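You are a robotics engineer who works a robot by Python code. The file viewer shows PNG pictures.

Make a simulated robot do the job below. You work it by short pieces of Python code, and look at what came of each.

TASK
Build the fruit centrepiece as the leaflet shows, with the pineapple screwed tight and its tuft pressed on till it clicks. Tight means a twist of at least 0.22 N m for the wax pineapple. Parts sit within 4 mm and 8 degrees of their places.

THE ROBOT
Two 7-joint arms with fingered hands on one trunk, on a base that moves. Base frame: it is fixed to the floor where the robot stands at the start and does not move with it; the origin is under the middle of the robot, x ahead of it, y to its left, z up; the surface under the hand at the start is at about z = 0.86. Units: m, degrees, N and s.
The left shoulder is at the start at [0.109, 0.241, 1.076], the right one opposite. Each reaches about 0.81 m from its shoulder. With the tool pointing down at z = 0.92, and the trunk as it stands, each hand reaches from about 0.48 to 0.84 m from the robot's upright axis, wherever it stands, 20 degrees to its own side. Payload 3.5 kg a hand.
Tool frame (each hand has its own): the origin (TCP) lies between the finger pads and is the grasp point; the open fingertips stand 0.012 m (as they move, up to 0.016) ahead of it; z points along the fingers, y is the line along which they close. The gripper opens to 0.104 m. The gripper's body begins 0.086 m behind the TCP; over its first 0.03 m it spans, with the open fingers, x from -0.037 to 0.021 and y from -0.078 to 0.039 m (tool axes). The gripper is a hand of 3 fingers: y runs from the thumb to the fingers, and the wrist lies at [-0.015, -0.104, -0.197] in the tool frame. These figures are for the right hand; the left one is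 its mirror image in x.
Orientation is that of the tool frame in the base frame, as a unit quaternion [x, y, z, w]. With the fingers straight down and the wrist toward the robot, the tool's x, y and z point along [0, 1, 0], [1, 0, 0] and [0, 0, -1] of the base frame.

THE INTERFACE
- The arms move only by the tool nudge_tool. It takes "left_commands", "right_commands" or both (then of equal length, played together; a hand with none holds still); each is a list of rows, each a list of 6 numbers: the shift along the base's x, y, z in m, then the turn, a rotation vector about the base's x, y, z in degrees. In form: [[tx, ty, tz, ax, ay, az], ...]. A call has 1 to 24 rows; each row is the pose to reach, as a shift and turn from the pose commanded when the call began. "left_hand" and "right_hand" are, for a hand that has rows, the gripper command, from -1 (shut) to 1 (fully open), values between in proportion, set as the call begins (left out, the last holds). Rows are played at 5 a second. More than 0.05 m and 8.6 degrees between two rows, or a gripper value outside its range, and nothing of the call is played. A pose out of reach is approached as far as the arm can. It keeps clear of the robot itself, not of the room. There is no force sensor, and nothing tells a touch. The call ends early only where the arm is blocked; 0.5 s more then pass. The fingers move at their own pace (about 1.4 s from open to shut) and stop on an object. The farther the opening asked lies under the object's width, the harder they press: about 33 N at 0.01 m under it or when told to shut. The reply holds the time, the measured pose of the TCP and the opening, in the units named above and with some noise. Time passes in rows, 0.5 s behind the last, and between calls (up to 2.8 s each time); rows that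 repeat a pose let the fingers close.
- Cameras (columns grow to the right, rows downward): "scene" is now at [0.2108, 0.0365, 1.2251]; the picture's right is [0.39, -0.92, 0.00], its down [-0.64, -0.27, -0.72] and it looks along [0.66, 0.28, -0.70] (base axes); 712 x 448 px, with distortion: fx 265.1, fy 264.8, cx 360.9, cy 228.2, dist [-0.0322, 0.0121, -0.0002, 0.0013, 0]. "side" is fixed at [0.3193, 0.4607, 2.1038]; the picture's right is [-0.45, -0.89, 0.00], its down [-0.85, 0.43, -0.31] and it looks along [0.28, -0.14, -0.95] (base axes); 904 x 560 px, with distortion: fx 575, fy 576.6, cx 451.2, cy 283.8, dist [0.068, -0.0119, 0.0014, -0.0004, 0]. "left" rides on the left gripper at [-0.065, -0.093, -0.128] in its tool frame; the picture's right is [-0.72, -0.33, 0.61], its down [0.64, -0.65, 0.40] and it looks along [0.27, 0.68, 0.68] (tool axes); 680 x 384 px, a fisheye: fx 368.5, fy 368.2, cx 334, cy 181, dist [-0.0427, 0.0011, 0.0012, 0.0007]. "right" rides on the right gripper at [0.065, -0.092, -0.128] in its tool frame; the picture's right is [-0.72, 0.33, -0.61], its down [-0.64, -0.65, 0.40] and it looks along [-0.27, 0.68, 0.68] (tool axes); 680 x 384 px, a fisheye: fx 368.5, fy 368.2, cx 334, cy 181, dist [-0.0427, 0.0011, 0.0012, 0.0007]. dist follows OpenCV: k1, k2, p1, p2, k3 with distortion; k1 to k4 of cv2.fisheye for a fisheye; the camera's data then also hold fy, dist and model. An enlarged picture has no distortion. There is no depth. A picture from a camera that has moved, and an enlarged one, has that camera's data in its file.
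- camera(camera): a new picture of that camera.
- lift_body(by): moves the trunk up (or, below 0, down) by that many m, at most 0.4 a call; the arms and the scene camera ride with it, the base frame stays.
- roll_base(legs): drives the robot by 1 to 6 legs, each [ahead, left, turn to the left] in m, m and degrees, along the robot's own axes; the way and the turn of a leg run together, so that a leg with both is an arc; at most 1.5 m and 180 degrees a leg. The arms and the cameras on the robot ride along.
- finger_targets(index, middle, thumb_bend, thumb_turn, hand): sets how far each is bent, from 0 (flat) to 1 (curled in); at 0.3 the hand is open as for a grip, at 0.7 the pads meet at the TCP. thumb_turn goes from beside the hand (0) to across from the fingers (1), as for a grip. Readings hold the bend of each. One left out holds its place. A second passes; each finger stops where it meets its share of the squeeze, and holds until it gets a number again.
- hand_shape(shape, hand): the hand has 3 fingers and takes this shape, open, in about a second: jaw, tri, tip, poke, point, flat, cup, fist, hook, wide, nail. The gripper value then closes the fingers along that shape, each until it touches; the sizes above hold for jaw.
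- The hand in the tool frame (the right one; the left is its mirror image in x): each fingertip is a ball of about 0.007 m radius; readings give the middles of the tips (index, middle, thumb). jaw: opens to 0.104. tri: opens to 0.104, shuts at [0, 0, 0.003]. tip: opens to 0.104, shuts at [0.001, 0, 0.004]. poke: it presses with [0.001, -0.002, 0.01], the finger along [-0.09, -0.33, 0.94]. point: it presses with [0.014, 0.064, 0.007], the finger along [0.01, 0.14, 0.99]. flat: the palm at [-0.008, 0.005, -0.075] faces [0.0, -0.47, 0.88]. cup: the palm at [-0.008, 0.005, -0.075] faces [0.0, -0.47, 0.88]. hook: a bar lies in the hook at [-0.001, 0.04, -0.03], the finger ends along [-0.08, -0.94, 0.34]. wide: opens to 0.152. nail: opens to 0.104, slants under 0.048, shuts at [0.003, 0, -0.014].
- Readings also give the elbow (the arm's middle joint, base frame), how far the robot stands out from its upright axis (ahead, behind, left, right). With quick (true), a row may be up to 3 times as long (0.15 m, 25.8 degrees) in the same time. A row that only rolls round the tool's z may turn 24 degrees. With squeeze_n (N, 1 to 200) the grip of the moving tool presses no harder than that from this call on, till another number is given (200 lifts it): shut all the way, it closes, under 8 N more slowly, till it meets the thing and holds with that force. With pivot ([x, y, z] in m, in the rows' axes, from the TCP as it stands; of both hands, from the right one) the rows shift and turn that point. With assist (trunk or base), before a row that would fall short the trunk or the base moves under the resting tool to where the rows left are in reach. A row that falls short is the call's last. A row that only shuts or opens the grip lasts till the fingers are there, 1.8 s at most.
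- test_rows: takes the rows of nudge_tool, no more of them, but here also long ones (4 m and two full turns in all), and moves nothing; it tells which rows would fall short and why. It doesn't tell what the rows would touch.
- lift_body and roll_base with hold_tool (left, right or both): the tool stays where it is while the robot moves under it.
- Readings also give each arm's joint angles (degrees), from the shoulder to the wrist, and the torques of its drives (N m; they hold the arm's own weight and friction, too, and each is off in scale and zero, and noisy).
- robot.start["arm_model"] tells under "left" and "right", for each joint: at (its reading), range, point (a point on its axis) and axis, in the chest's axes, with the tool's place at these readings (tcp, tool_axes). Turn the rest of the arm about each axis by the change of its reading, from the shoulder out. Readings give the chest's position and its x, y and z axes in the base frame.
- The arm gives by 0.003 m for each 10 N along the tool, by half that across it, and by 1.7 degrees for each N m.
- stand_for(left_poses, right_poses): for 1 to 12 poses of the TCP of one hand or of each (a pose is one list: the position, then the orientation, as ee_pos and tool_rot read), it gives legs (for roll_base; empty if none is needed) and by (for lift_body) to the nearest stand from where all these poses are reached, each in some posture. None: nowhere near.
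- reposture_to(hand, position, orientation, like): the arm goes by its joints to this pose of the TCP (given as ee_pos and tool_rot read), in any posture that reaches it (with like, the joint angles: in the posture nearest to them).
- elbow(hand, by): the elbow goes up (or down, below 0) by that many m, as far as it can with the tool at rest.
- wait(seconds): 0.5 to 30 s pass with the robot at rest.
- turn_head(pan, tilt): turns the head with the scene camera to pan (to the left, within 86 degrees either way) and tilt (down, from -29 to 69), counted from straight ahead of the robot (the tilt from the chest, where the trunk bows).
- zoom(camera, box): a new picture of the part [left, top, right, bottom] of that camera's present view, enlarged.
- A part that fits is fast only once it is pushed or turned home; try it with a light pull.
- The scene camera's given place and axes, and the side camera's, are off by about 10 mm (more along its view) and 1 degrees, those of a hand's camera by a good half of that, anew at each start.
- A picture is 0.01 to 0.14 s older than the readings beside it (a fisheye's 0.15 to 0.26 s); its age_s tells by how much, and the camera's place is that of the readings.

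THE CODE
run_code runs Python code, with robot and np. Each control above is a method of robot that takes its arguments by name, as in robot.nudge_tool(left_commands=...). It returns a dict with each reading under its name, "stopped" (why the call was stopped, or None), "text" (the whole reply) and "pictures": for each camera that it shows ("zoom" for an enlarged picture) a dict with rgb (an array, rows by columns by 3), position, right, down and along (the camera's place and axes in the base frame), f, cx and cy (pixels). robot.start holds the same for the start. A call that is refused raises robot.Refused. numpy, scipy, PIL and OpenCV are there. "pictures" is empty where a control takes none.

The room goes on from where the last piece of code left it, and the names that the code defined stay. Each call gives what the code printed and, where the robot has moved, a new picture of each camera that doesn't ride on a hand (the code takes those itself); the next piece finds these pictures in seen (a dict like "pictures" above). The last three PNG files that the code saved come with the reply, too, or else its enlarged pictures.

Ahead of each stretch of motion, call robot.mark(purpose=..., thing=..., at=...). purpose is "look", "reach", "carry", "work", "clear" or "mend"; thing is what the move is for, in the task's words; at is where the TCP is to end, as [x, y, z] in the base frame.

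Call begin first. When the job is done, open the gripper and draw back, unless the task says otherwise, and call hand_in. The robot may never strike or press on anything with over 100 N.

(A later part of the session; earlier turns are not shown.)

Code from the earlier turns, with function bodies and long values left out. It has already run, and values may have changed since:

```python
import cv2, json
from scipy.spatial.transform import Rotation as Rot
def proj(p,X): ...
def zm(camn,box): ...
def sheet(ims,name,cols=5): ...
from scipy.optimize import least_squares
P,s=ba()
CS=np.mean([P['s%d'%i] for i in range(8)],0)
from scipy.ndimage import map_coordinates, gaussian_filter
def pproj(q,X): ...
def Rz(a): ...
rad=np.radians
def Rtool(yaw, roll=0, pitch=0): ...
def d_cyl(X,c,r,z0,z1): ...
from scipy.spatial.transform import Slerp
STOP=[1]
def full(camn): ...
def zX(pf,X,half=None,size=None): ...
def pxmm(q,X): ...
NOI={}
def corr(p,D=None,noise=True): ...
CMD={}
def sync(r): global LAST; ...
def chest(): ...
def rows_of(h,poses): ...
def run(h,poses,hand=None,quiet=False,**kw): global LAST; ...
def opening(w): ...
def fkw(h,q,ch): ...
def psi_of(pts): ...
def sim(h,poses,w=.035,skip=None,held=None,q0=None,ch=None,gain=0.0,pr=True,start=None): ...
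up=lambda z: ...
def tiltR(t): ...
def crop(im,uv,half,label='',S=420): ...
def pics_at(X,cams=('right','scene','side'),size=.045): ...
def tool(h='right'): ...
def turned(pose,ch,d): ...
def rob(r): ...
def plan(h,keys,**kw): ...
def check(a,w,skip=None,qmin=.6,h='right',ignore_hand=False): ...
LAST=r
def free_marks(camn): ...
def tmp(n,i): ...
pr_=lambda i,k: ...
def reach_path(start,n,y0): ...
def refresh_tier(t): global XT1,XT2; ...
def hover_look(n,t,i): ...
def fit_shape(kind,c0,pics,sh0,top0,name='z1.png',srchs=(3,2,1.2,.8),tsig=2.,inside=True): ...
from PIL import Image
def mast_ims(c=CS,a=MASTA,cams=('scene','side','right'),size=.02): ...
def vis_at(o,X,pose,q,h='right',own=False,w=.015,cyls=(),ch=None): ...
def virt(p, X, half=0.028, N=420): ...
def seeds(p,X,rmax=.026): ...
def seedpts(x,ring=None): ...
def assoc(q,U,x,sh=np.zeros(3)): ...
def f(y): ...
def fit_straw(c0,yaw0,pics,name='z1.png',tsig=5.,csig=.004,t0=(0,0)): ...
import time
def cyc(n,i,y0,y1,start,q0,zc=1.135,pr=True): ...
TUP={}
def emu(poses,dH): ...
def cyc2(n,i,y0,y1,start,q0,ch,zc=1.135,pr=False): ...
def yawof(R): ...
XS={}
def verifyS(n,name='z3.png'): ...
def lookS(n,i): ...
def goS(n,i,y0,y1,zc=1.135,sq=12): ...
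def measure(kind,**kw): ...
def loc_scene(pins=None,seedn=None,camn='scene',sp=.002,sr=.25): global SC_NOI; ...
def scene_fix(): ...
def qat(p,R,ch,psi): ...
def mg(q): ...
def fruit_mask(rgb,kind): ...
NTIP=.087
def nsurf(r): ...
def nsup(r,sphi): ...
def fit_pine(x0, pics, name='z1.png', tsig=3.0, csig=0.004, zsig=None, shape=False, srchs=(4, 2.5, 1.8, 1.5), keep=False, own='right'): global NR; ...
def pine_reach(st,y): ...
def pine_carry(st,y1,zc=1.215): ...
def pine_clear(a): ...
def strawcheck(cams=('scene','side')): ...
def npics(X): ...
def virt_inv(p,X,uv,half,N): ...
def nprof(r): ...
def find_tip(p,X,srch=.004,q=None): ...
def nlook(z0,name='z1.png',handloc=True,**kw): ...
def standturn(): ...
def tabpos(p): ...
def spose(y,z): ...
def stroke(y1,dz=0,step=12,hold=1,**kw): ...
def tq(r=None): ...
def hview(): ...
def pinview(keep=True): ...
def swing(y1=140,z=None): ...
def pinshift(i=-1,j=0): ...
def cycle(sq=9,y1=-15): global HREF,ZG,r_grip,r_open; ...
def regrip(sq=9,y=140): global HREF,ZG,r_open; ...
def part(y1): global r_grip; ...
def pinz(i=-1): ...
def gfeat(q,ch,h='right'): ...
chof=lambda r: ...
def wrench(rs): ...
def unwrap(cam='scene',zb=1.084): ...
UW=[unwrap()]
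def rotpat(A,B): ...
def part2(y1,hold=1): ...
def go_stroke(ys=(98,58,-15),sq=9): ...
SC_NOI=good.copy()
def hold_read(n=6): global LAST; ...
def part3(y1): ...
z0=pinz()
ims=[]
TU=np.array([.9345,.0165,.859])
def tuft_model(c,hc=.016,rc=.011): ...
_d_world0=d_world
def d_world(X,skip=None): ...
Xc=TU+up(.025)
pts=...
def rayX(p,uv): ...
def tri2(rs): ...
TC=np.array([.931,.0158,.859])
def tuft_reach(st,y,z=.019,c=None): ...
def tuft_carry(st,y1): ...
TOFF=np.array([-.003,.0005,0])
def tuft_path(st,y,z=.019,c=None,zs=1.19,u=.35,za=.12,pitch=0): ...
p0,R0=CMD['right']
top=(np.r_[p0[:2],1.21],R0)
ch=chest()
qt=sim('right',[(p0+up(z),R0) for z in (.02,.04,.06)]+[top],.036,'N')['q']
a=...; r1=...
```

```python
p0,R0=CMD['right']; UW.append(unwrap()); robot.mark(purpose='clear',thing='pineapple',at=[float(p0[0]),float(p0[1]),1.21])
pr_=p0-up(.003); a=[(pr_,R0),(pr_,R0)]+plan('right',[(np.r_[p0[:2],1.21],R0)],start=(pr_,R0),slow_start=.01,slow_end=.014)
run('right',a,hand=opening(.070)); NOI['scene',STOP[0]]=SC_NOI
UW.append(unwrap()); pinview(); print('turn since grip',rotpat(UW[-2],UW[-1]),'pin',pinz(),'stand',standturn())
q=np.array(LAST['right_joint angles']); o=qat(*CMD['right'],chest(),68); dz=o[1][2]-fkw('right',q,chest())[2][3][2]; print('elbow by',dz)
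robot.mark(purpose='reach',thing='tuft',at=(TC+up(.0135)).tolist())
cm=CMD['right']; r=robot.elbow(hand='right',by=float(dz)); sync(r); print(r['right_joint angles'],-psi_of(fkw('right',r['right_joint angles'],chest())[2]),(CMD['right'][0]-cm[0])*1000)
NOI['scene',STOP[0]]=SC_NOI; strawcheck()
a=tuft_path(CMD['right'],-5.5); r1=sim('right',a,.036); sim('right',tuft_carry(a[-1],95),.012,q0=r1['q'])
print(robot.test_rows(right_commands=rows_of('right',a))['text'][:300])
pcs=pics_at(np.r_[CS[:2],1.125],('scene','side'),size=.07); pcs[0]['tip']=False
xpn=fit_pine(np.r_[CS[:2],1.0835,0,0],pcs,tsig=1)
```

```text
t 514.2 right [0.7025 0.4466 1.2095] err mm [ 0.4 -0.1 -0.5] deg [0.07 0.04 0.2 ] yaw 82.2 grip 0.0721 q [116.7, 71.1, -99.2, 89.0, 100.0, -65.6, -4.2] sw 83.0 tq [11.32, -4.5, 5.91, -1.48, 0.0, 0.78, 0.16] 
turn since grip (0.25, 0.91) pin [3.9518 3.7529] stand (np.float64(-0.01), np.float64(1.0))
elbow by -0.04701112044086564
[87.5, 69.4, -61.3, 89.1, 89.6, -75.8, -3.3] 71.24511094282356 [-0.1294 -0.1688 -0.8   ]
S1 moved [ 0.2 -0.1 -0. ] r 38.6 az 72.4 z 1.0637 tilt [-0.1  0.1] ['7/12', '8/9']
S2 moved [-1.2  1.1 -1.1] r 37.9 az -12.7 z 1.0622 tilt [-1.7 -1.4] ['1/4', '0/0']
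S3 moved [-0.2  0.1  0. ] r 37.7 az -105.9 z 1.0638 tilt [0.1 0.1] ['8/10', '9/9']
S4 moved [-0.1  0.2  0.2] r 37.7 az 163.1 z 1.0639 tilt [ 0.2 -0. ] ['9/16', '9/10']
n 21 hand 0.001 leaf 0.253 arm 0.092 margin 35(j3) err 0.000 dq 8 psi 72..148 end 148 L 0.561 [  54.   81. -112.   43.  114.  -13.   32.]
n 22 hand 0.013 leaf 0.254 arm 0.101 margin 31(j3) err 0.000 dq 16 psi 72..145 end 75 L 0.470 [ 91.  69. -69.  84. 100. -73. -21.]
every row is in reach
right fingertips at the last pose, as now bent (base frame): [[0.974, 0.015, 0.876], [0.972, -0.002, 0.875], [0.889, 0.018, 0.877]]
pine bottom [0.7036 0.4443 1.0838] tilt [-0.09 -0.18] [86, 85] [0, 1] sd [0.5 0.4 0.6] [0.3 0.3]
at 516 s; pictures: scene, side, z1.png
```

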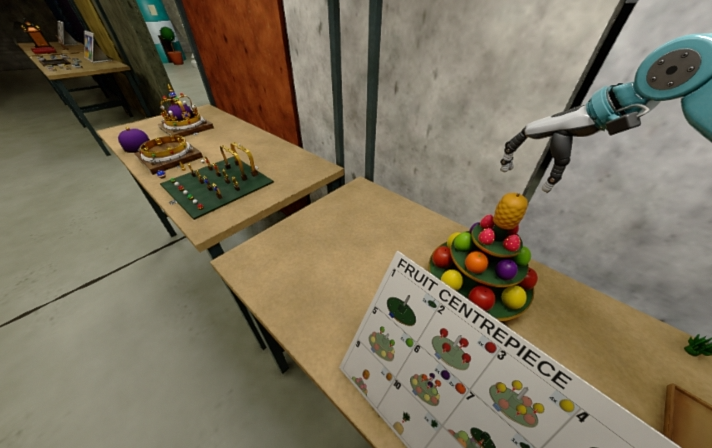

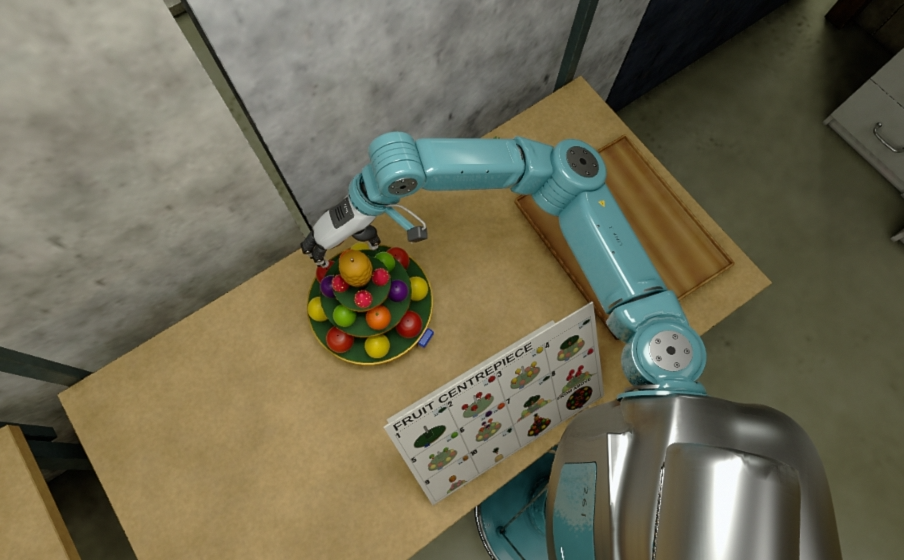

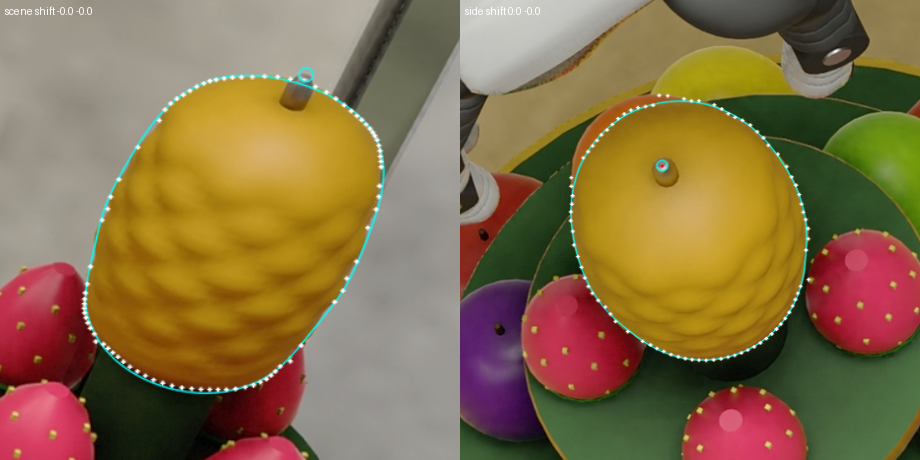

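```python
XS.pop('S2'); P['pp']=xpn[:3]+tiltR(xpn[3:])@up(NTIP); print(P['pp'])
SH0=np.array([.0106,.015, .0105,.015, .019,.024, .0235,.040, .011,.028,  .010,.017, .013,.043, .012,.056, .005,.040, .0015]); TSH=SH0.copy()
def tuft_parts(x,sh=None):
    sh=TSH if sh is None else sh; a=np.linspace(0,2*np.pi,24,endpoint=False); T=tiltR(x[3:5]); out=[np.r_[np.c_[sh[0]*np.cos(a),sh[0]*np.sin(a),0*a],np.c_[sh[0]*np.cos(a),sh[0]*np.sin(a),0*a+sh[1]]]]
    for prof,a0 in ((np.r_[sh[2:10].reshape(4,2),[[.004,.014]]],30),(np.r_[sh[10:18].reshape(4,2),[[.002,.014]]],0)):
        L=np.r_[np.c_[prof[:,0],np.full(5,sh[18]),prof[:,1]],np.c_[prof[:,0],np.full(5,-sh[18]),prof[:,1]]]
        for k in range(6): out.append(L@Rz(x[5]+rad(a0+60*k)).T)
    return [x[:3]+L@T.T for L in out]
def sd_union(U,polys):
    d=np.full(len(U),1e9)
    for V in polys:
        H=V[cv2.convexHull(V.astype(np.float32),returnPoints=False)[:,0]]; E=np.roll(H,-1,0)-H; L2=(E**2).sum(1)+1e-12; W=U[:,None]-H[None]
        t=np.clip((W*E).sum(2)/L2,0,1); dd=np.sqrt(((W-t[...,None]*E)**2).sum(2)).min(1); cr=E[:,0]*W[...,1]-E[:,1]*W[...,0]; ins=(cr>=0).all(1)|(cr<=0).all(1)
        d=np.minimum(d,np.where(ins,-dd,dd))
    return d
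def tuft_edge(p,x,occ=None):
    q=corr(p); km=pxmm(q,x[:3]+up(.028)); w=gaussian_filter(p['rgb'].astype(float),(.7,.7,0))+2; r,g,b=w[...,0],w[...,1],w[...,2]
    m=((g>1.22*r)&(b<p.get('bg',.8)*g)).astype(np.uint8); m=cv2.morphologyEx(m,cv2.MORPH_CLOSE,np.ones((3,3),np.uint8))
    cs,_=cv2.findContours(m,cv2.RETR_LIST,cv2.CHAIN_APPROX_NONE); cs=[c[:,0] for c in cs if len(c)>12*km]
    if not cs: return np.zeros((0,2))
    U=np.concatenate(cs).astype(float)[::max(1,int(km*.9))]; U=U[np.abs(sd_union(U,[pproj(q,V) for V in tuft_parts(x)]))<5*km]
    if occ is not None and len(U):
        D=np.array([ (lambda v:v/np.linalg.norm(v))(q['along']+q['right']*(u[0]-q['cx'])/q['f']+q['down']*(u[1]-q['cy'])/q['f']) for u in U]); C=occ[:,:3]-q['position']; t=D@C.T
        dist=np.sqrt(np.maximum((C**2).sum(1)[None]-t**2,0)); near=t<np.linalg.norm(x[:3]+up(.02)-q['position'])+.004; U=U[~((dist<occ[:,3][None])&near).any(1)]
    return U
def finger_occ(h='right'):
    pt,Rt=tool(h); ft=np.array(LAST[h+'_fingertips']); S=[]
    for f_,base_ in zip(ft,([.008,.04,-.06],[-.016,.04,-.06],[0,-.036,-.06])):
        kn=np.r_[f_[0],f_[1]+np.sign(f_[1])*.006,-.022]
        for u in np.linspace(0,1,5): S+=[np.r_[f_+u*(kn-f_),.0105],np.r_[kn+u*(np.array(base_)-kn),.0115+(.008*u if f_[1]<0 else 0)]]
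    S=np.r_[S,[[0,-.032,-.075,.022],[-.006,.03,-.075,.026],[-.008,0,-.095,.03],[-.01,-.025,-.115,.035]]]
    return np.c_[pt+S[:,:3]@Rt.T,S[:,3]]
def fit_tuft(x0,pics,name='z1.png',shape=False,tsig=5.,csig=.004,zsig=None,ysig=10.,occ=None):
    global TSH
    x0=np.array(x0,float); qs=[corr(p) for p in pics]; n_=len(pics); sg=[p.get('sg',.0002 if p['cam']=='side' else .0003 if (p['cam'],p['stop']) in NOI else .001) for p in pics]
    x=np.r_[x0,np.zeros(2*n_),TSH if shape else []]; Us=[tuft_edge(p,x0,occ) for p in pics]; kms=[pxmm(q,x0[:3]+up(.028)) for q in qs]
    def polys(x,i): s=x[6+2*i]*qs[i]['right']+x[7+2*i]*qs[i]['down']; return [pproj(qs[i],V+s) for V in tuft_parts(x,x[-19:] if shape else None)]
    for sc_ in (1.2,.5,.25):
        def f(x):
            r=[(x[:3]-x0[:3])/[csig,csig,zsig or csig],(x[3:5]-x0[3:5])/rad(tsig),[(x[5]-x0[5])/rad(ysig)]]+([(x[-19:]-SH0)/.002] if shape else [])
            for i,U in enumerate(Us):
                r.append(x[6+2*i:8+2*i]/sg[i])
                if len(U): r.append(.4*rob((sd_union(U,polys(x,i))+.5)/kms[i]/sc_))
            return np.concatenate(r)
        s=least_squares(f,x,x_scale=[.001]*3+[.03]*3+[.001]*(len(x)-6),diff_step=None,max_nfev=12); x=s.x
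    if shape: TSH=x[-19:].copy()
    ims=[]; fr=[]
    for i,(p,q,U) in enumerate(zip(pics,qs,Us)):
        im=(255*(p['rgb']/255.)**.6).astype(np.uint8); M=np.zeros(im.shape[:2],np.uint8); pl=polys(x,i)
        for V in pl: cv2.fillConvexPoly(M,cv2.convexHull(np.round(V*16).astype(np.int32)),1,8,4)
        cv2.drawContours(im,cv2.findContours(M,cv2.RETR_LIST,cv2.CHAIN_APPROX_NONE)[0],-1,(255,0,255),1)
        e=np.abs(sd_union(U,pl)+.5)/kms[i] if len(U) else np.zeros(0); fr.append('%d/%d'%((e<.5).sum(),len(e)))
        for u,v in zip(U,e): cv2.circle(im,tuple(np.round(u).astype(int)),1,(255,255,255) if v<.5 else (255,0,0),-1)
        ims.append(crop(im,proj(q,x[:3]+up(.024)),kms[i]*42,p['cam']+' shift %.1f %.1f'%tuple(x[6+2*i:8+2*i]*1000),500))
    if name: sheet(ims,name,len(ims))
    cov=np.sqrt(np.diag(np.linalg.inv(s.jac.T@s.jac)))
    print('tuft bottom',x[:3].round(4),'tilt',np.degrees(x[3:5]).round(1),'gap az %.1f'%np.degrees(x[5]),fr,'sd',(cov[:3]*1000).round(1),np.degrees(cov[3:6]).round(1)); return x[:6]
TUP['scene2']['sg']=.001; t0=time.time()
xtf=fit_tuft(np.r_[TC,0,0,rad(4)],[TUP[k] for k in ('scene','side','scene2')],shape=True,tsig=.1,zsig=.0005); print((TSH*1000).round(1),time.time()-t0)
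```

```text
[0.7034 0.4445 1.1708]
tuft bottom [0.9305 0.0161 0.8592] tilt [0. 0.] gap az 4.1 ['336/336', '284/284', '466/467'] sd [0.3 0.2 0.4] [0.1 0.1 0.2]
[10.7 15.  10.2 15.4 18.9 23.7 23.8 39.7 11.1 27.7 10.5 17.  12.  42.1 12.  55.7  5.5 39.   1.4] 20.89348578453064
at 516 s; pictures: z1.png
```

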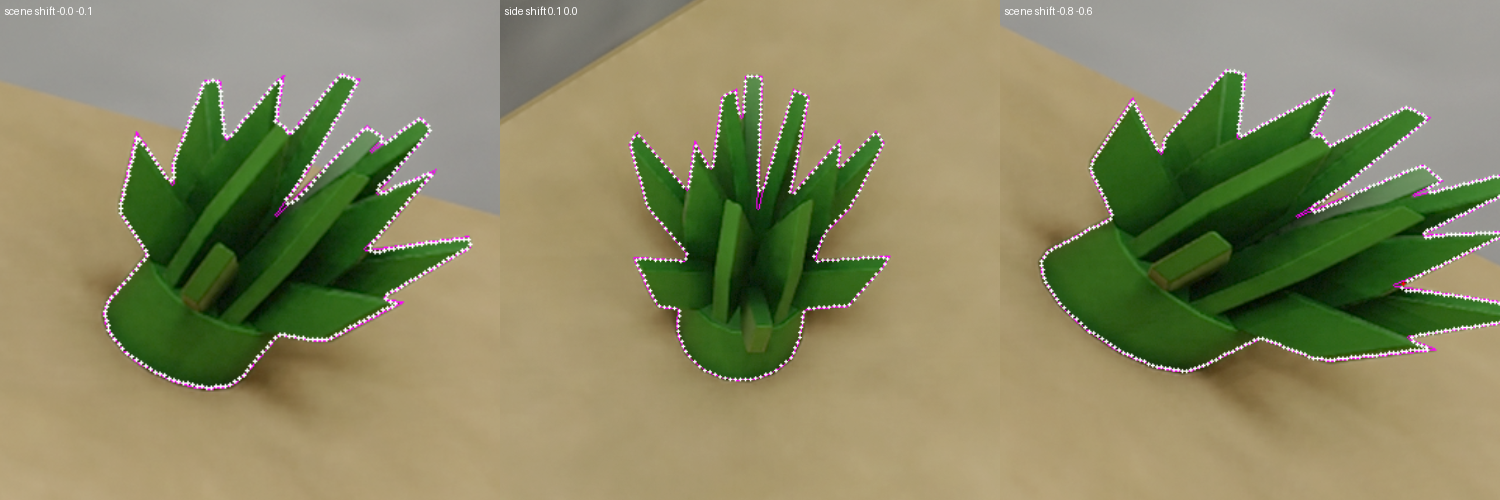

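```python
TC=np.r_[xtf[:2],.859]; YT=np.degrees(xtf[5])-9.5
a=tuft_path(CMD['right'],YT,z=.0195); check(a,.036,ignore_hand=True)
run('right',a+[a[-1]],hand=opening(.066),squeeze_n=30); NOI['scene',STOP[0]]=SC_NOI
def tuft_in_hand(x0,name='z1.png',**kw):
    p=zX(full('right'),x0[:3]+up(.024),size=.05); p['sg']=.00002
    x=fit_tuft(x0,[p],name=name,occ=finger_occ(),**kw); pf=full('right'); pt,Rt=tool()
    print('  in tool (mm)',(Rt.T@(x[:3]-pt)*1000).round(1),'gap az - yaw %.1f'%(np.degrees(x[5])-yawof(Rt))); return x
xh=tuft_in_hand(xtf,tsig=.3,csig=.004)
print(LAST['right_fingertips'],LAST['right_bend'],'apparent shift',((xh[:3]-xtf[:3])*1000).round(1))
ims=[]
for cam in ('scene','side'):
    z=zX(full(cam),TC+up(.03),size=.07); ims.append(virt(z,TC+up(.03),half=.06,N=520)[0])
Image.fromarray((255*(np.hstack(ims)/255.)**.7).astype(np.uint8)).save('z2.png')
```

```text
n 21 hand 0.001 leaf 0.253 arm 0.093 margin 34(j3) err 0.000 dq 8 psi 72..148 end 148 L 0.560 [  54.   81. -112.   44.  113.  -13.   33.]
t 520.3 right [0.9302 0.0135 0.8781] err mm [-0.5  0.4 -0.4] deg [-0.15  0.17 -0.3 ] yaw -5.7 grip 0.0665 q [51.6, 81.7, -107.0, 43.8, 109.3, -14.0, 35.0] sw 143.0 tq [5.45, 10.66, 1.2, -3.78, -0.17, 0.74, 0.14] 
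tuft bottom [0.9283 0.0163 0.8606] tilt [0. 0.] gap az 4.2 ['202/202'] sd [0.4 0.3 0.6] [0.2 0.2 0.4]
  in tool (mm) [ 2.7 -2.2 17.5] gap az - yaw 9.8
[[0.0055, 0.0387, 0.0033], [-0.0118, 0.0403, 0.0042], [-0.0004, -0.0403, 0.0034]] [0.45, 0.45, 0.44, 0.99] apparent shift [-2.2  0.2  1.4]
at 520 s; pictures: scene, side, z1.png, z2.png
```

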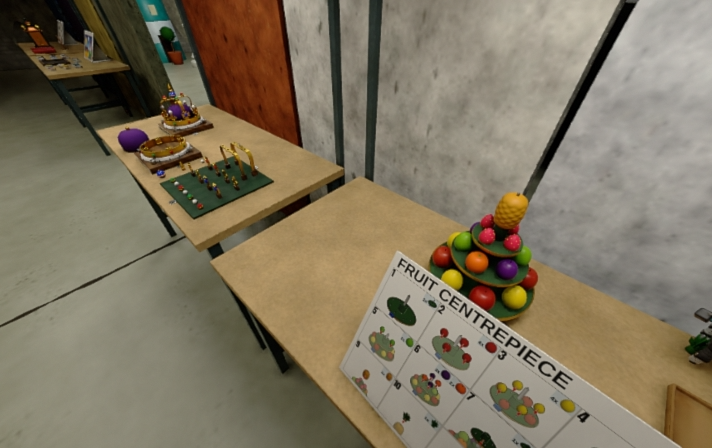

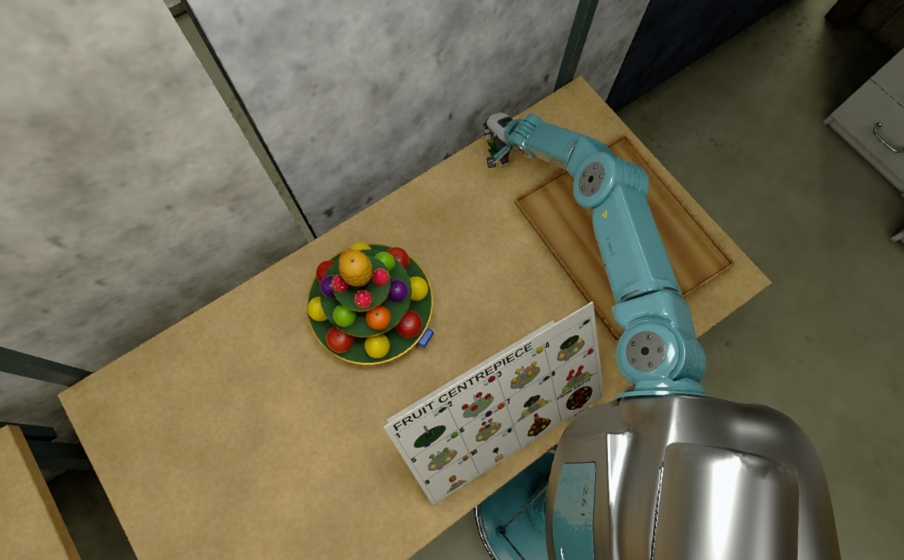

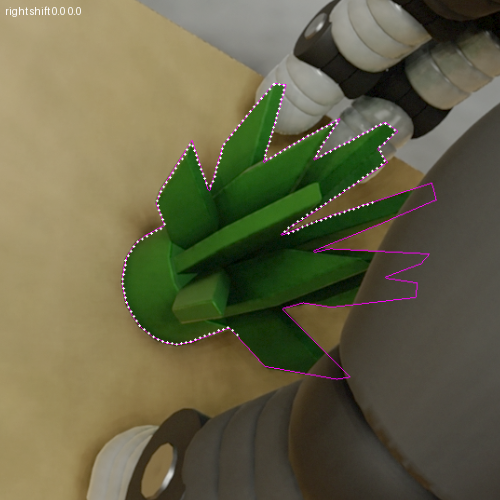

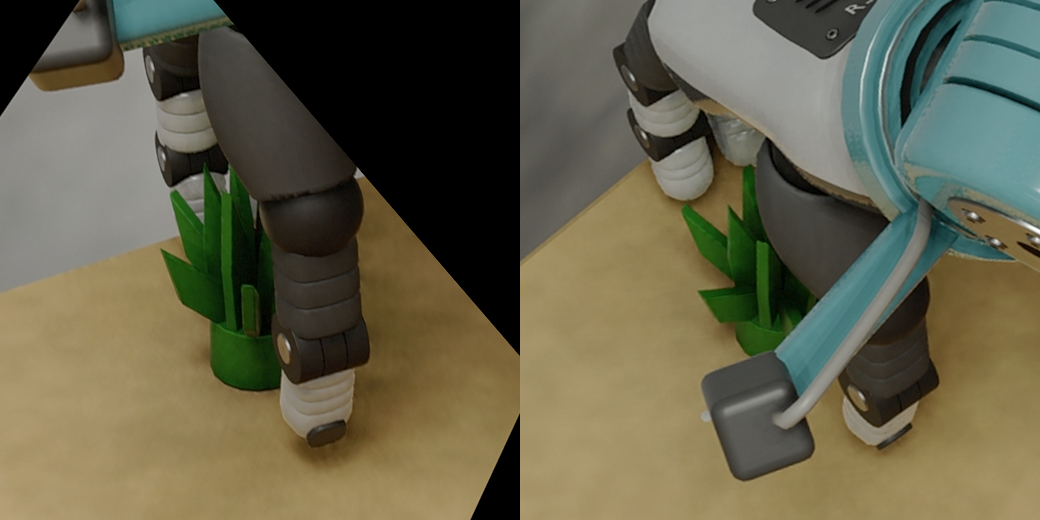

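```python
p0,R0=CMD['right']; pg=p0+R0@np.array([-.0003,-.0009,.003])
run('right',[(p0+.7*(pg-p0),R0),(pg,R0)])
cm=CMD['right']; r=robot.finger_targets(index=.72,thumb_bend=.72,hand='right'); LAST=r; STOP[0]+=1; NOI['scene',STOP[0]]=SC_NOI
print(r['t'],r['stopped'],r['right_fingertips'],r['right_bend'],r['right_grip_width'],r['right_ee_pos'],wrench(r)[0].round(1))
print([l for l in r['text'].split('\n') if not l.startswith(('left','right','chest','t:','head','robot','trunk','stands'))])
xh=tuft_in_hand(xh,tsig=5,csig=.004)
ims=[]
for cam in ('scene','side'):
    z=zX(full(cam),TC+up(.03),size=.07); ims.append(virt(z,TC+up(.03),half=.05,N=520)[0])
Image.fromarray((255*(np.hstack(ims)/255.)**.7).astype(np.uint8)).save('z2.png')
```

```text
t 521.7 right [0.9286 0.0125 0.8768] err mm [-1.2 -0.4  1.3] deg [-0.15  0.17 -0.3 ] yaw -5.7 grip 0.0665 q [51.7, 81.8, -107.6, 44.4, 108.0, -13.5, 36.7] sw 143.0 tq [5.57, 10.59, 1.41, -3.53, -0.16, 0.81, 0.09] 
523.0 None [[0.0073, 0.022, 0.0056], [-0.0118, 0.0403, 0.0042], [0.0001, -0.0085, 0.0029]] [0.56, 0.45, 0.73, 1.0] 0.0155 [0.9299, 0.0129, 0.8784] [-2.1 -0.5  1.2 -0.  -0.   0. ]
[]
tuft bottom [0.9318 0.0156 0.864 ] tilt [-0.7  1.9] gap az 3.3 ['110/116'] sd [0.9 0.5 1.2] [0.4 0.7 0.7]
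  in tool (mm) [ 2.9  1.6 14.4] gap az - yaw 9.0
at 523 s; pictures: scene, side, z1.png, z2.png
```

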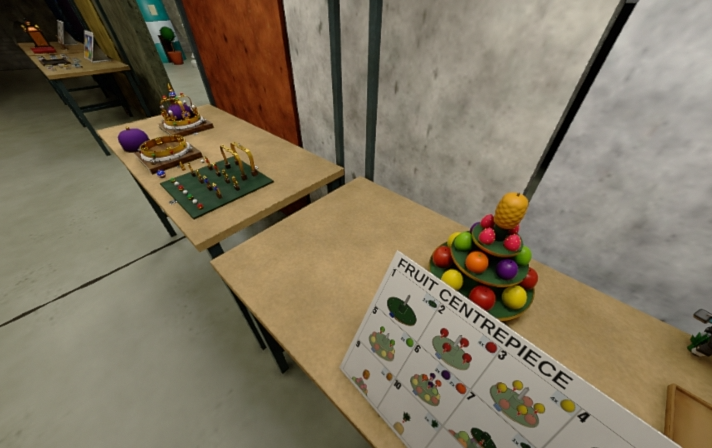

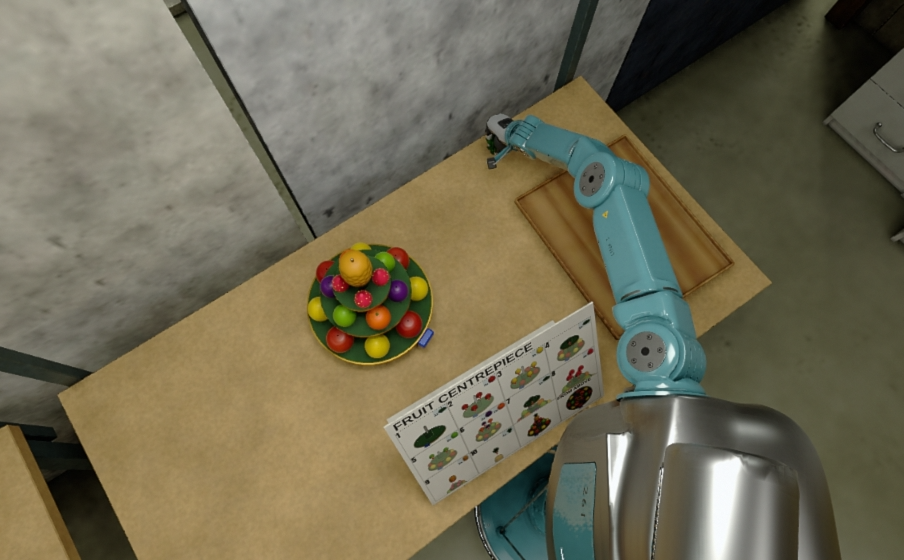

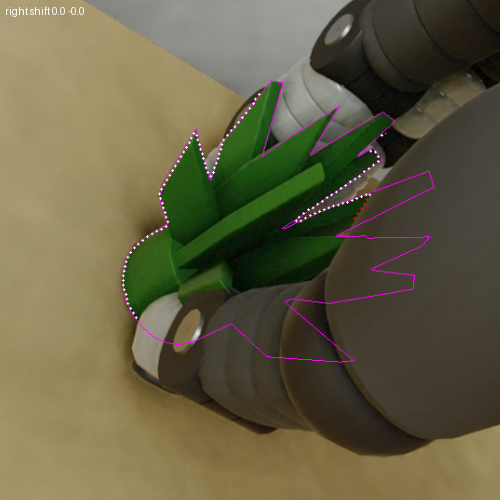

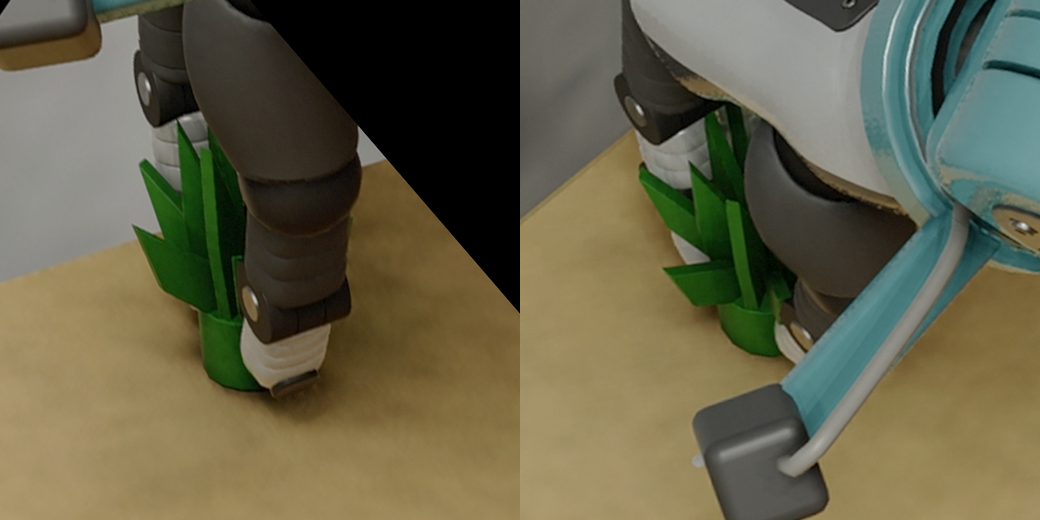

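```python
p0,R0=CMD['right']; robot.mark(purpose='carry',thing='tuft',at=[float(CS[0]),float(CS[1]),1.1765])
run('right',[(p0+up(z),R0) for z in (.002,.006,.012,.012)]); NOI['scene',STOP[0]]=SC_NOI
xh=tuft_in_hand(xh+[0,0,.010,0,0,0],tsig=5,csig=.005); print(LAST['right_fingertips'],LAST['right_bend'])
pcs=[zX(full(c),xh[:3]+up(.024),size=.05) for c in ('right','scene','side')]; pcs[1]['sg']=.001
x3=fit_tuft(xh,pcs,name='z2.png',occ=finger_occ())
```

```text
t 523.9 right [0.9306 0.013  0.89  ] err mm [0.8 0.1 2.5] deg [-0.24  0.09 -0.3 ] yaw -5.7 grip 0.0154 q [54.6, 83.9, -107.7, 47.0, 102.2, -15.1, 40.5] sw 139.0 tq [4.82, 9.89, 2.25, -3.3, -0.11, 0.67, 0.09] 
tuft bottom [0.9342 0.014  0.8802] tilt [-6.  -4.2] gap az 3.5 ['64/120'] sd [1.3 0.7 1.6] [0.5 1.  0.9]
  in tool (mm) [1.4 3.5 9.8] gap az - yaw 9.2
[[0.0063, 0.0216, 0.0069], [-0.0118, 0.0403, 0.0042], [-0.0035, -0.0065, 0.0036]] [0.56, 0.45, 0.74, 1.0]
Traceback (most recent call last):
  File "code179", line 4, in <module>
    pcs=[zX(full(c),xh[:3]+up(.024),size=.05) for c in ('right','scene','side')]; pcs[1]['sg']=.001
                                                                                  ~~~~~~^^^^^^
TypeError: 'NoneType' object does not support item assignment
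at 524 s; pictures: scene, side, z1.png
```

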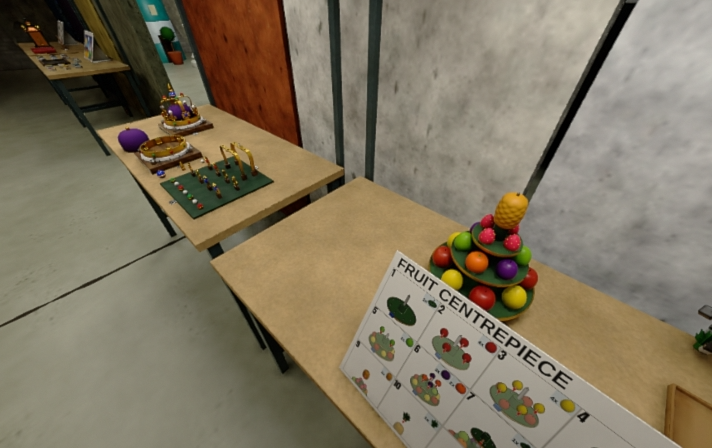

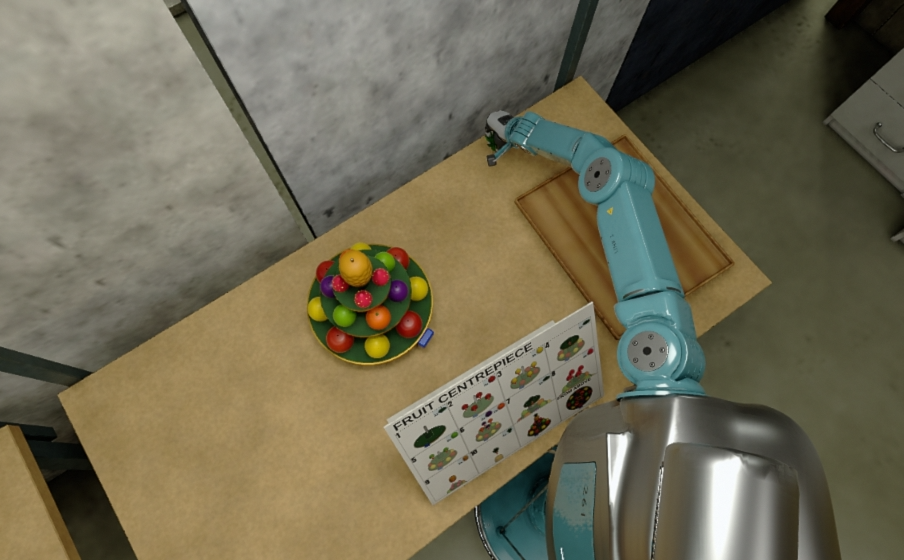

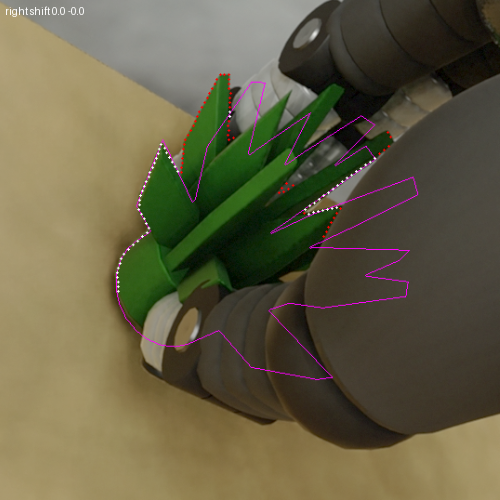

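```python
pf=full('scene'); zsc=zm('scene',[676,315,712,365]); zsc['stop']=STOP[0]; zsc['sg']=.001
pcs=[zX(full('right'),TC+up(.04),size=.055),zsc,zX(full('side'),TC+up(.04),size=.06)]
def tuft_search(x0,pcs,n=400,pivot=.011,seed=0,tmax=25):
    rng=np.random.default_rng(seed); occ=finger_occ(); qs=[corr(p) for p in pcs]; Us=[]
    for p in pcs:
        U=np.concatenate([tuft_edge(p,np.r_[x0[:3],rad(np.array(t)),x0[5]],occ) for t in ((0,0),(15,0),(-15,0),(0,15),(0,-15))]); Us.append(np.unique(U,axis=0)[::3])
    def cost(x): return sum(np.minimum(np.abs(sd_union(U,[pproj(q,V) for V in tuft_parts(x)]))/pxmm(q,x[:3]),2.5).sum() for q,U in zip(qs,Us) if len(U))
    def mk(y): T=tiltR(y[3:5]); return np.r_[x0[:3]+up(pivot)+y[:3]-T@up(pivot),y[3:5],x0[5]+y[5]]
    mu=np.zeros(6); sd=np.r_[[.0025]*3,rad(tmax/2),rad(tmax/2),rad(6)]
    for it in range(6):
        Y=mu+sd*rng.normal(size=(n//4,6)); c=np.array([cost(mk(y)) for y in Y]); E=Y[np.argsort(c)[:10]]; mu=E.mean(0); sd=.8*E.std(0)+.3*sd
    return mk(mu)
t0=time.time(); xs_=tuft_search(np.r_[TC+up(.012),0,0,rad(4)],pcs); print(xs_[:3],np.degrees(xs_[3:]),time.time()-t0)
x3=fit_tuft(xs_,pcs,name='z2.png',occ=finger_occ()); pt,Rt=tool(); print('in tool',(Rt.T@(x3[:3]-pt)*1000).round(1),'axis in tool',(Rt.T@tiltR(x3[3:5])[:,2]).round(3))
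```

```text
[0.9313 0.0134 0.8753] [-6.0676 13.5495 10.4553] 8.68086576461792
tuft bottom [0.9378 0.0114 0.8732] tilt [-7.2  5.2] gap az 14.8 ['100/114', '155/190', '70/87'] sd [0.6 0.4 1. ] [0.1 0.4 0.3]
in tool [-0.8  7.4 16.8] axis in tool [ 0.128  0.077 -0.989]
at 524 s; pictures: z2.png
```

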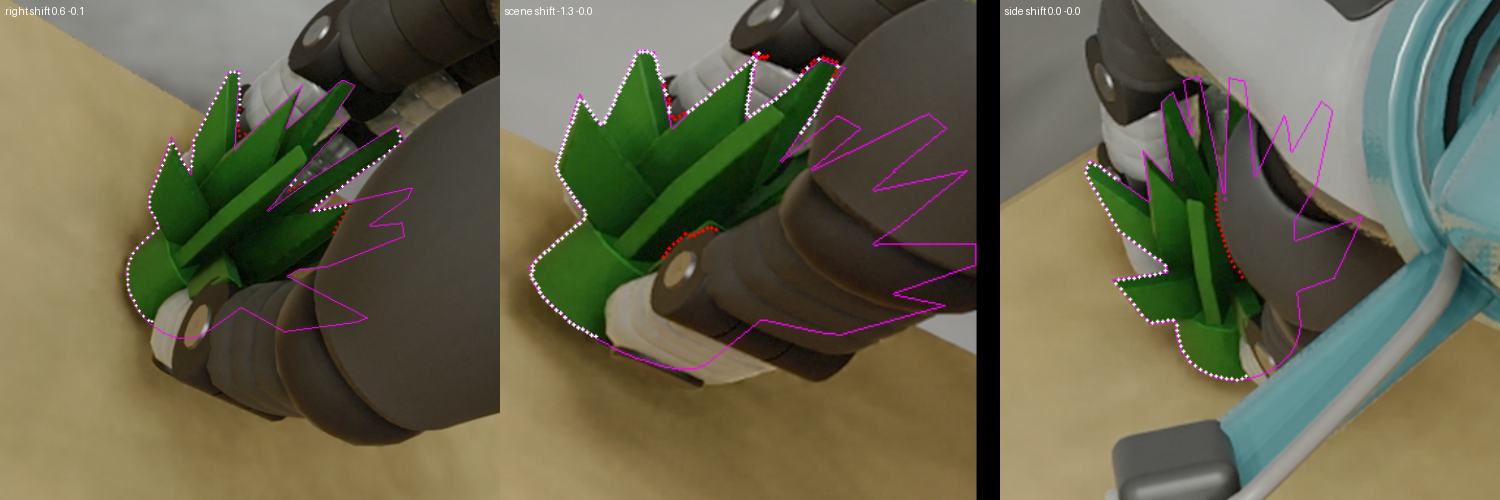

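```python
xa=tuft_in_hand(x3,name=None); f0=LAST['right_fingertips']
r=robot.wait(seconds=1.0); LAST=r; STOP[0]+=1; NOI['scene',STOP[0]]=SC_NOI
xb=tuft_in_hand(x3); print(f0,r['right_fingertips'],r['right_bend']); print('change',((xb[:3]-xa[:3])*1000).round(1),np.degrees(xb[3:]-xa[3:]).round(1))
```

```text
tuft bottom [0.9384 0.011  0.8732] tilt [-6.8  4.9] gap az 15.2 ['109/116'] sd [0.7 0.4 0.9] [0.3 0.7 0.7]
  in tool (mm) [-1.1  8.  16.8] gap az - yaw 20.9
tuft bottom [0.937  0.0114 0.874 ] tilt [-7.2  4.8] gap az 15.6 ['110/116'] sd [0.7 0.4 1. ] [0.3 0.6 0.7]
  in tool (mm) [-1.   6.7 16.1] gap az - yaw 21.3
[[0.0063, 0.0216, 0.0069], [-0.0118, 0.0403, 0.0042], [-0.0035, -0.0065, 0.0036]] [[0.0063, 0.0216, 0.0069], [-0.0118, 0.0403, 0.0042], [-0.0035, -0.0065, 0.0036]] [0.56, 0.45, 0.74, 1.0]
change [-1.4  0.4  0.8] [-0.4 -0.1  0.4]
at 525 s; pictures: scene, side, z1.png
```

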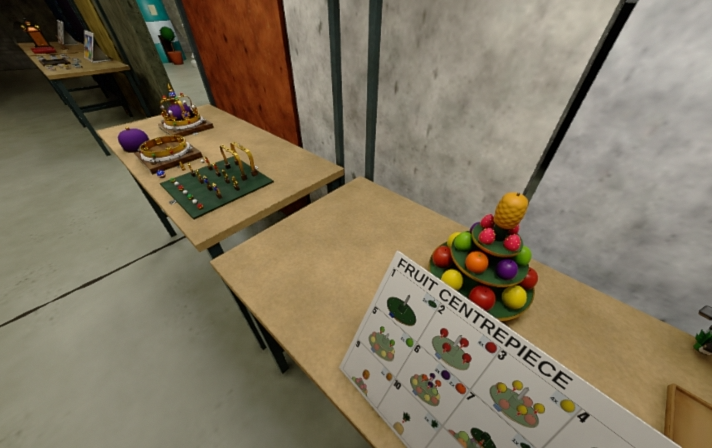

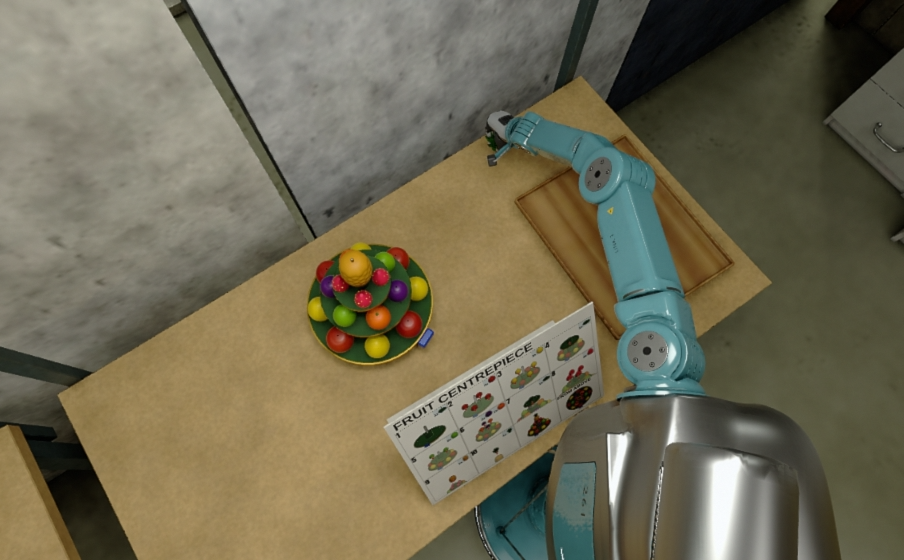

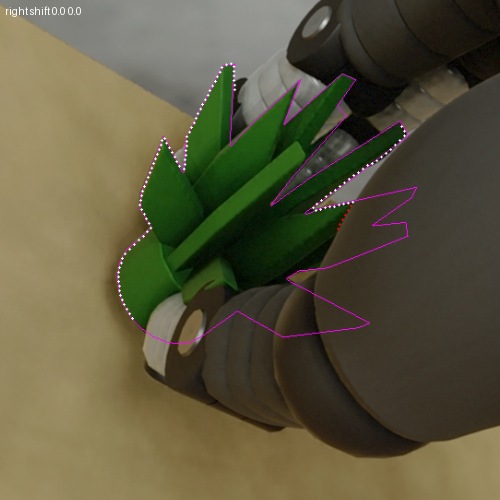

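```python
pt,Rt=tool(); BT=Rt.T@(x3[:3]-pt); MT=Rt.T@tiltR(x3[3:5])@Rz(x3[5])   # tuft frame in the tool
def upright(R):
    a=R@MT[:,2]; v=np.cross(a,[0,0,1.]); return Rot.from_rotvec(v/np.linalg.norm(v)*np.arcsin(np.linalg.norm(v))).as_matrix()@R
def tuft_x(p,R):
    M=R@MT; a=M[:,2]; v=np.cross([0,0,1.],a); t=v/(np.linalg.norm(v)+1e-12)*np.arcsin(np.linalg.norm(v)); M2=tiltR(t[:2]).T@M
    return np.r_[p+R@BT,t[:2],np.arctan2(M2[1,0],M2[0,0])]
R1=upright(Rtool(92)); p1=P['pp']+up(.010)-R1@BT; p0,R0=CMD['right']
Rm_=Slerp([0,1],Rot.from_matrix([R0,R1]))(.6).as_matrix()
b=plan('right',[(np.r_[p0[:2]+[-.01,.01],.98],R0),(np.r_[p0[:2]+.6*(p1[:2]-p0[:2]),1.215],Rm_),(np.r_[p1[:2],1.228],R1),(p1,R1)],blend=[.05,.08,.025],slow_end=.006,slow_start=.008,v=.04)
check(b,.02); L=np.concatenate(tuft_parts(np.zeros(6)))@MT.T+BT
print([round(float(d_world(p+L@R.T).min()),3) for p,R in b])
run('right',b+[b[-1]]); print(LAST['right_fingertips'])
def tuft_look(name='z1.png',x0=None,**kw):
    loc_scene([],seedn=['S1','S3','S4']); x0=tuft_x(*tool()) if x0 is None else x0
    pcs=[zX(full(c),x0[:3]+up(.024),size=.05) for c in ('right','scene','side')]
    for p in pcs: p['bg']=.42 if p['cam']!='scene' else .8
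    x=fit_tuft(x0,pcs,name=name,occ=finger_occ(),**kw); pt,Rt=tool()
    print('  bottom - pin tip (mm)',((x[:3]-P['pp'])*1000).round(1),'in tool',(Rt.T@(x[:3]-pt)*1000).round(1)); return x
x=tuft_look()
```

```text
n 23 hand 0.019 leaf 0.261 arm 0.103 margin 36(j6) err 0.000 dq 9 psi 68..142 end 71 L 0.479 [ 83.  71. -59.  81. 105. -74. -21.]
[0.013, 0.03, 0.055, 0.087, 0.109, 0.128, 0.153, 0.179, 0.204, 0.229, 0.217, 0.205, 0.179, 0.152, 0.122, 0.088, 0.06, 0.047, 0.04, 0.038, 0.028, 0.017, 0.012]
t 529.9 right [0.7029 0.4361 1.1984] err mm [-2.   0.3  1.3] deg [ 0.02 -0.2  -0.05] yaw 91.7 grip 0.015 q [84.5, 71.0, -61.0, 81.3, 105.3, -73.6, -20.3] sw 70.0 tq [11.02, 2.0, 5.42, 0.4, 0.27, 0.79, 0.13] 
[[0.0063, 0.0216, 0.0069], [-0.0118, 0.0403, 0.0042], [-0.0038, -0.0051, 0.0018]]
scene shift [-0.8 -0.3  0.4] [-0.02 -0.08  0.01] [] [1.09, 0.04, 0.08]
tuft bottom [0.7042 0.447  1.1829] tilt [ 1.  -2.5] gap az 114.0 ['119/181', '189/195', '94/104'] sd [0.3 0.2 0.4] [0.2 0.3 0.3]
  bottom - pin tip (mm) [ 0.8  2.5 12. ] in tool [-3.7  9.6 16. ]
at 530 s; pictures: scene, side, z1.png
```

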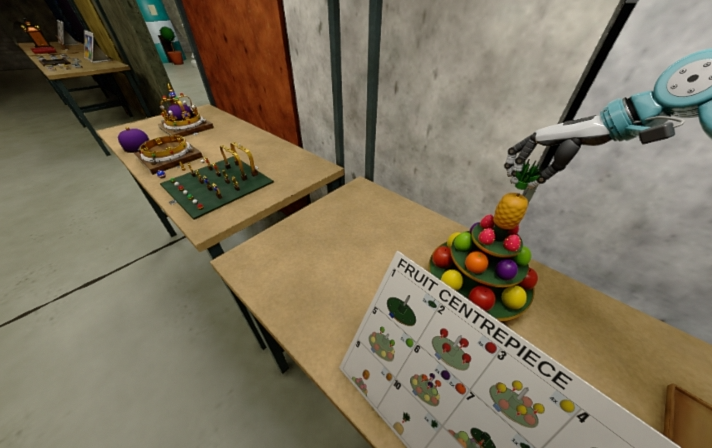

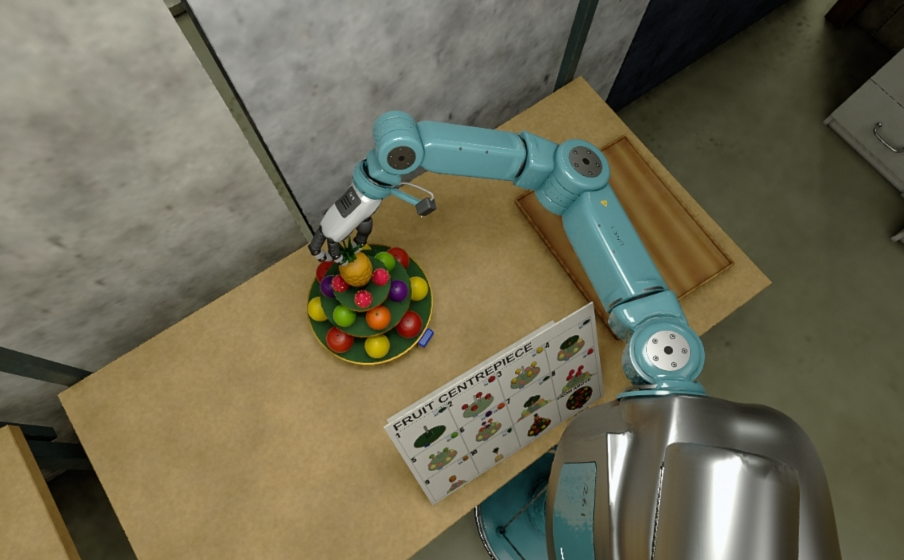

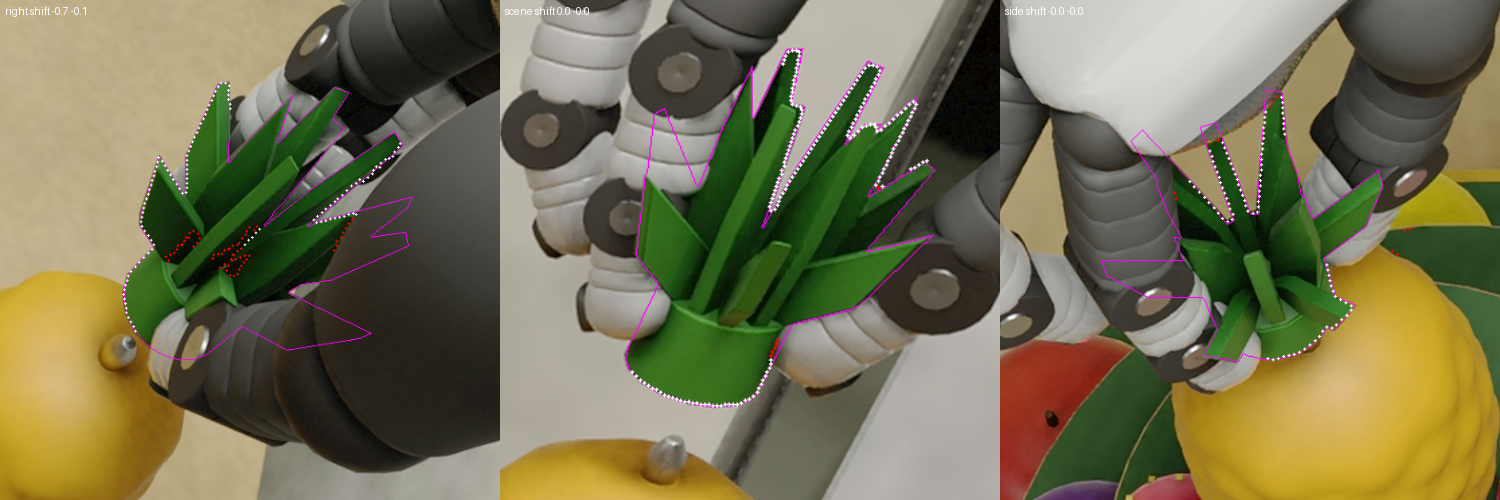

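```python
def retool(x):
    global BT,MT
    p,R=CMD['right']; BT=R.T@(x[:3]-p); MT=R.T@tiltR(x[3:5])@Rz(x[5])
def tpose(z,R): return P['pp']+up(z)-R@BT,R
retool(x); Ra=upright(CMD['right'][1]); r_free=LAST
run('right',[tpose(z,Ra) for z in (.009,.005,.002,0,-.002,-.004,-.004)]); print(wrench(LAST)[0].round(1),LAST['right_fingertips'])
x=tuft_look(x0=tuft_x(*CMD['right']))
```

```text
t 531.4 right [0.7044 0.433  1.1838] err mm [-0.3 -0.5  2.6] deg [-0.44 -0.05  0.03] yaw 91.6 grip 0.015 q [82.7, 70.6, -61.1, 79.2, 107.1, -73.9, -21.4] sw 70.0 tq [10.91, 2.46, 5.31, 0.49, 0.29, 0.83, 0.12] 
[-0.5  1.4 -2.3  0.2 -0.1 -0.1] [[0.0063, 0.0216, 0.0069], [-0.0118, 0.0403, 0.0042], [-0.0038, -0.0051, 0.0018]]
scene shift [-0.8 -0.2  0.2] [-0.01 -0.08  0.03] [] [1.02, 0.04, 0.08]
tuft bottom [0.7036 0.4439 1.167 ] tilt [-0.3  0.2] gap az 113.8 ['108/158', '134/135', '108/117'] sd [0.3 0.2 0.4] [0.2 0.3 0.3]
  bottom - pin tip (mm) [ 0.3 -0.6 -3.8] in tool [-2.5 10.  17.2]
at 531 s; pictures: scene, side, z1.png
```

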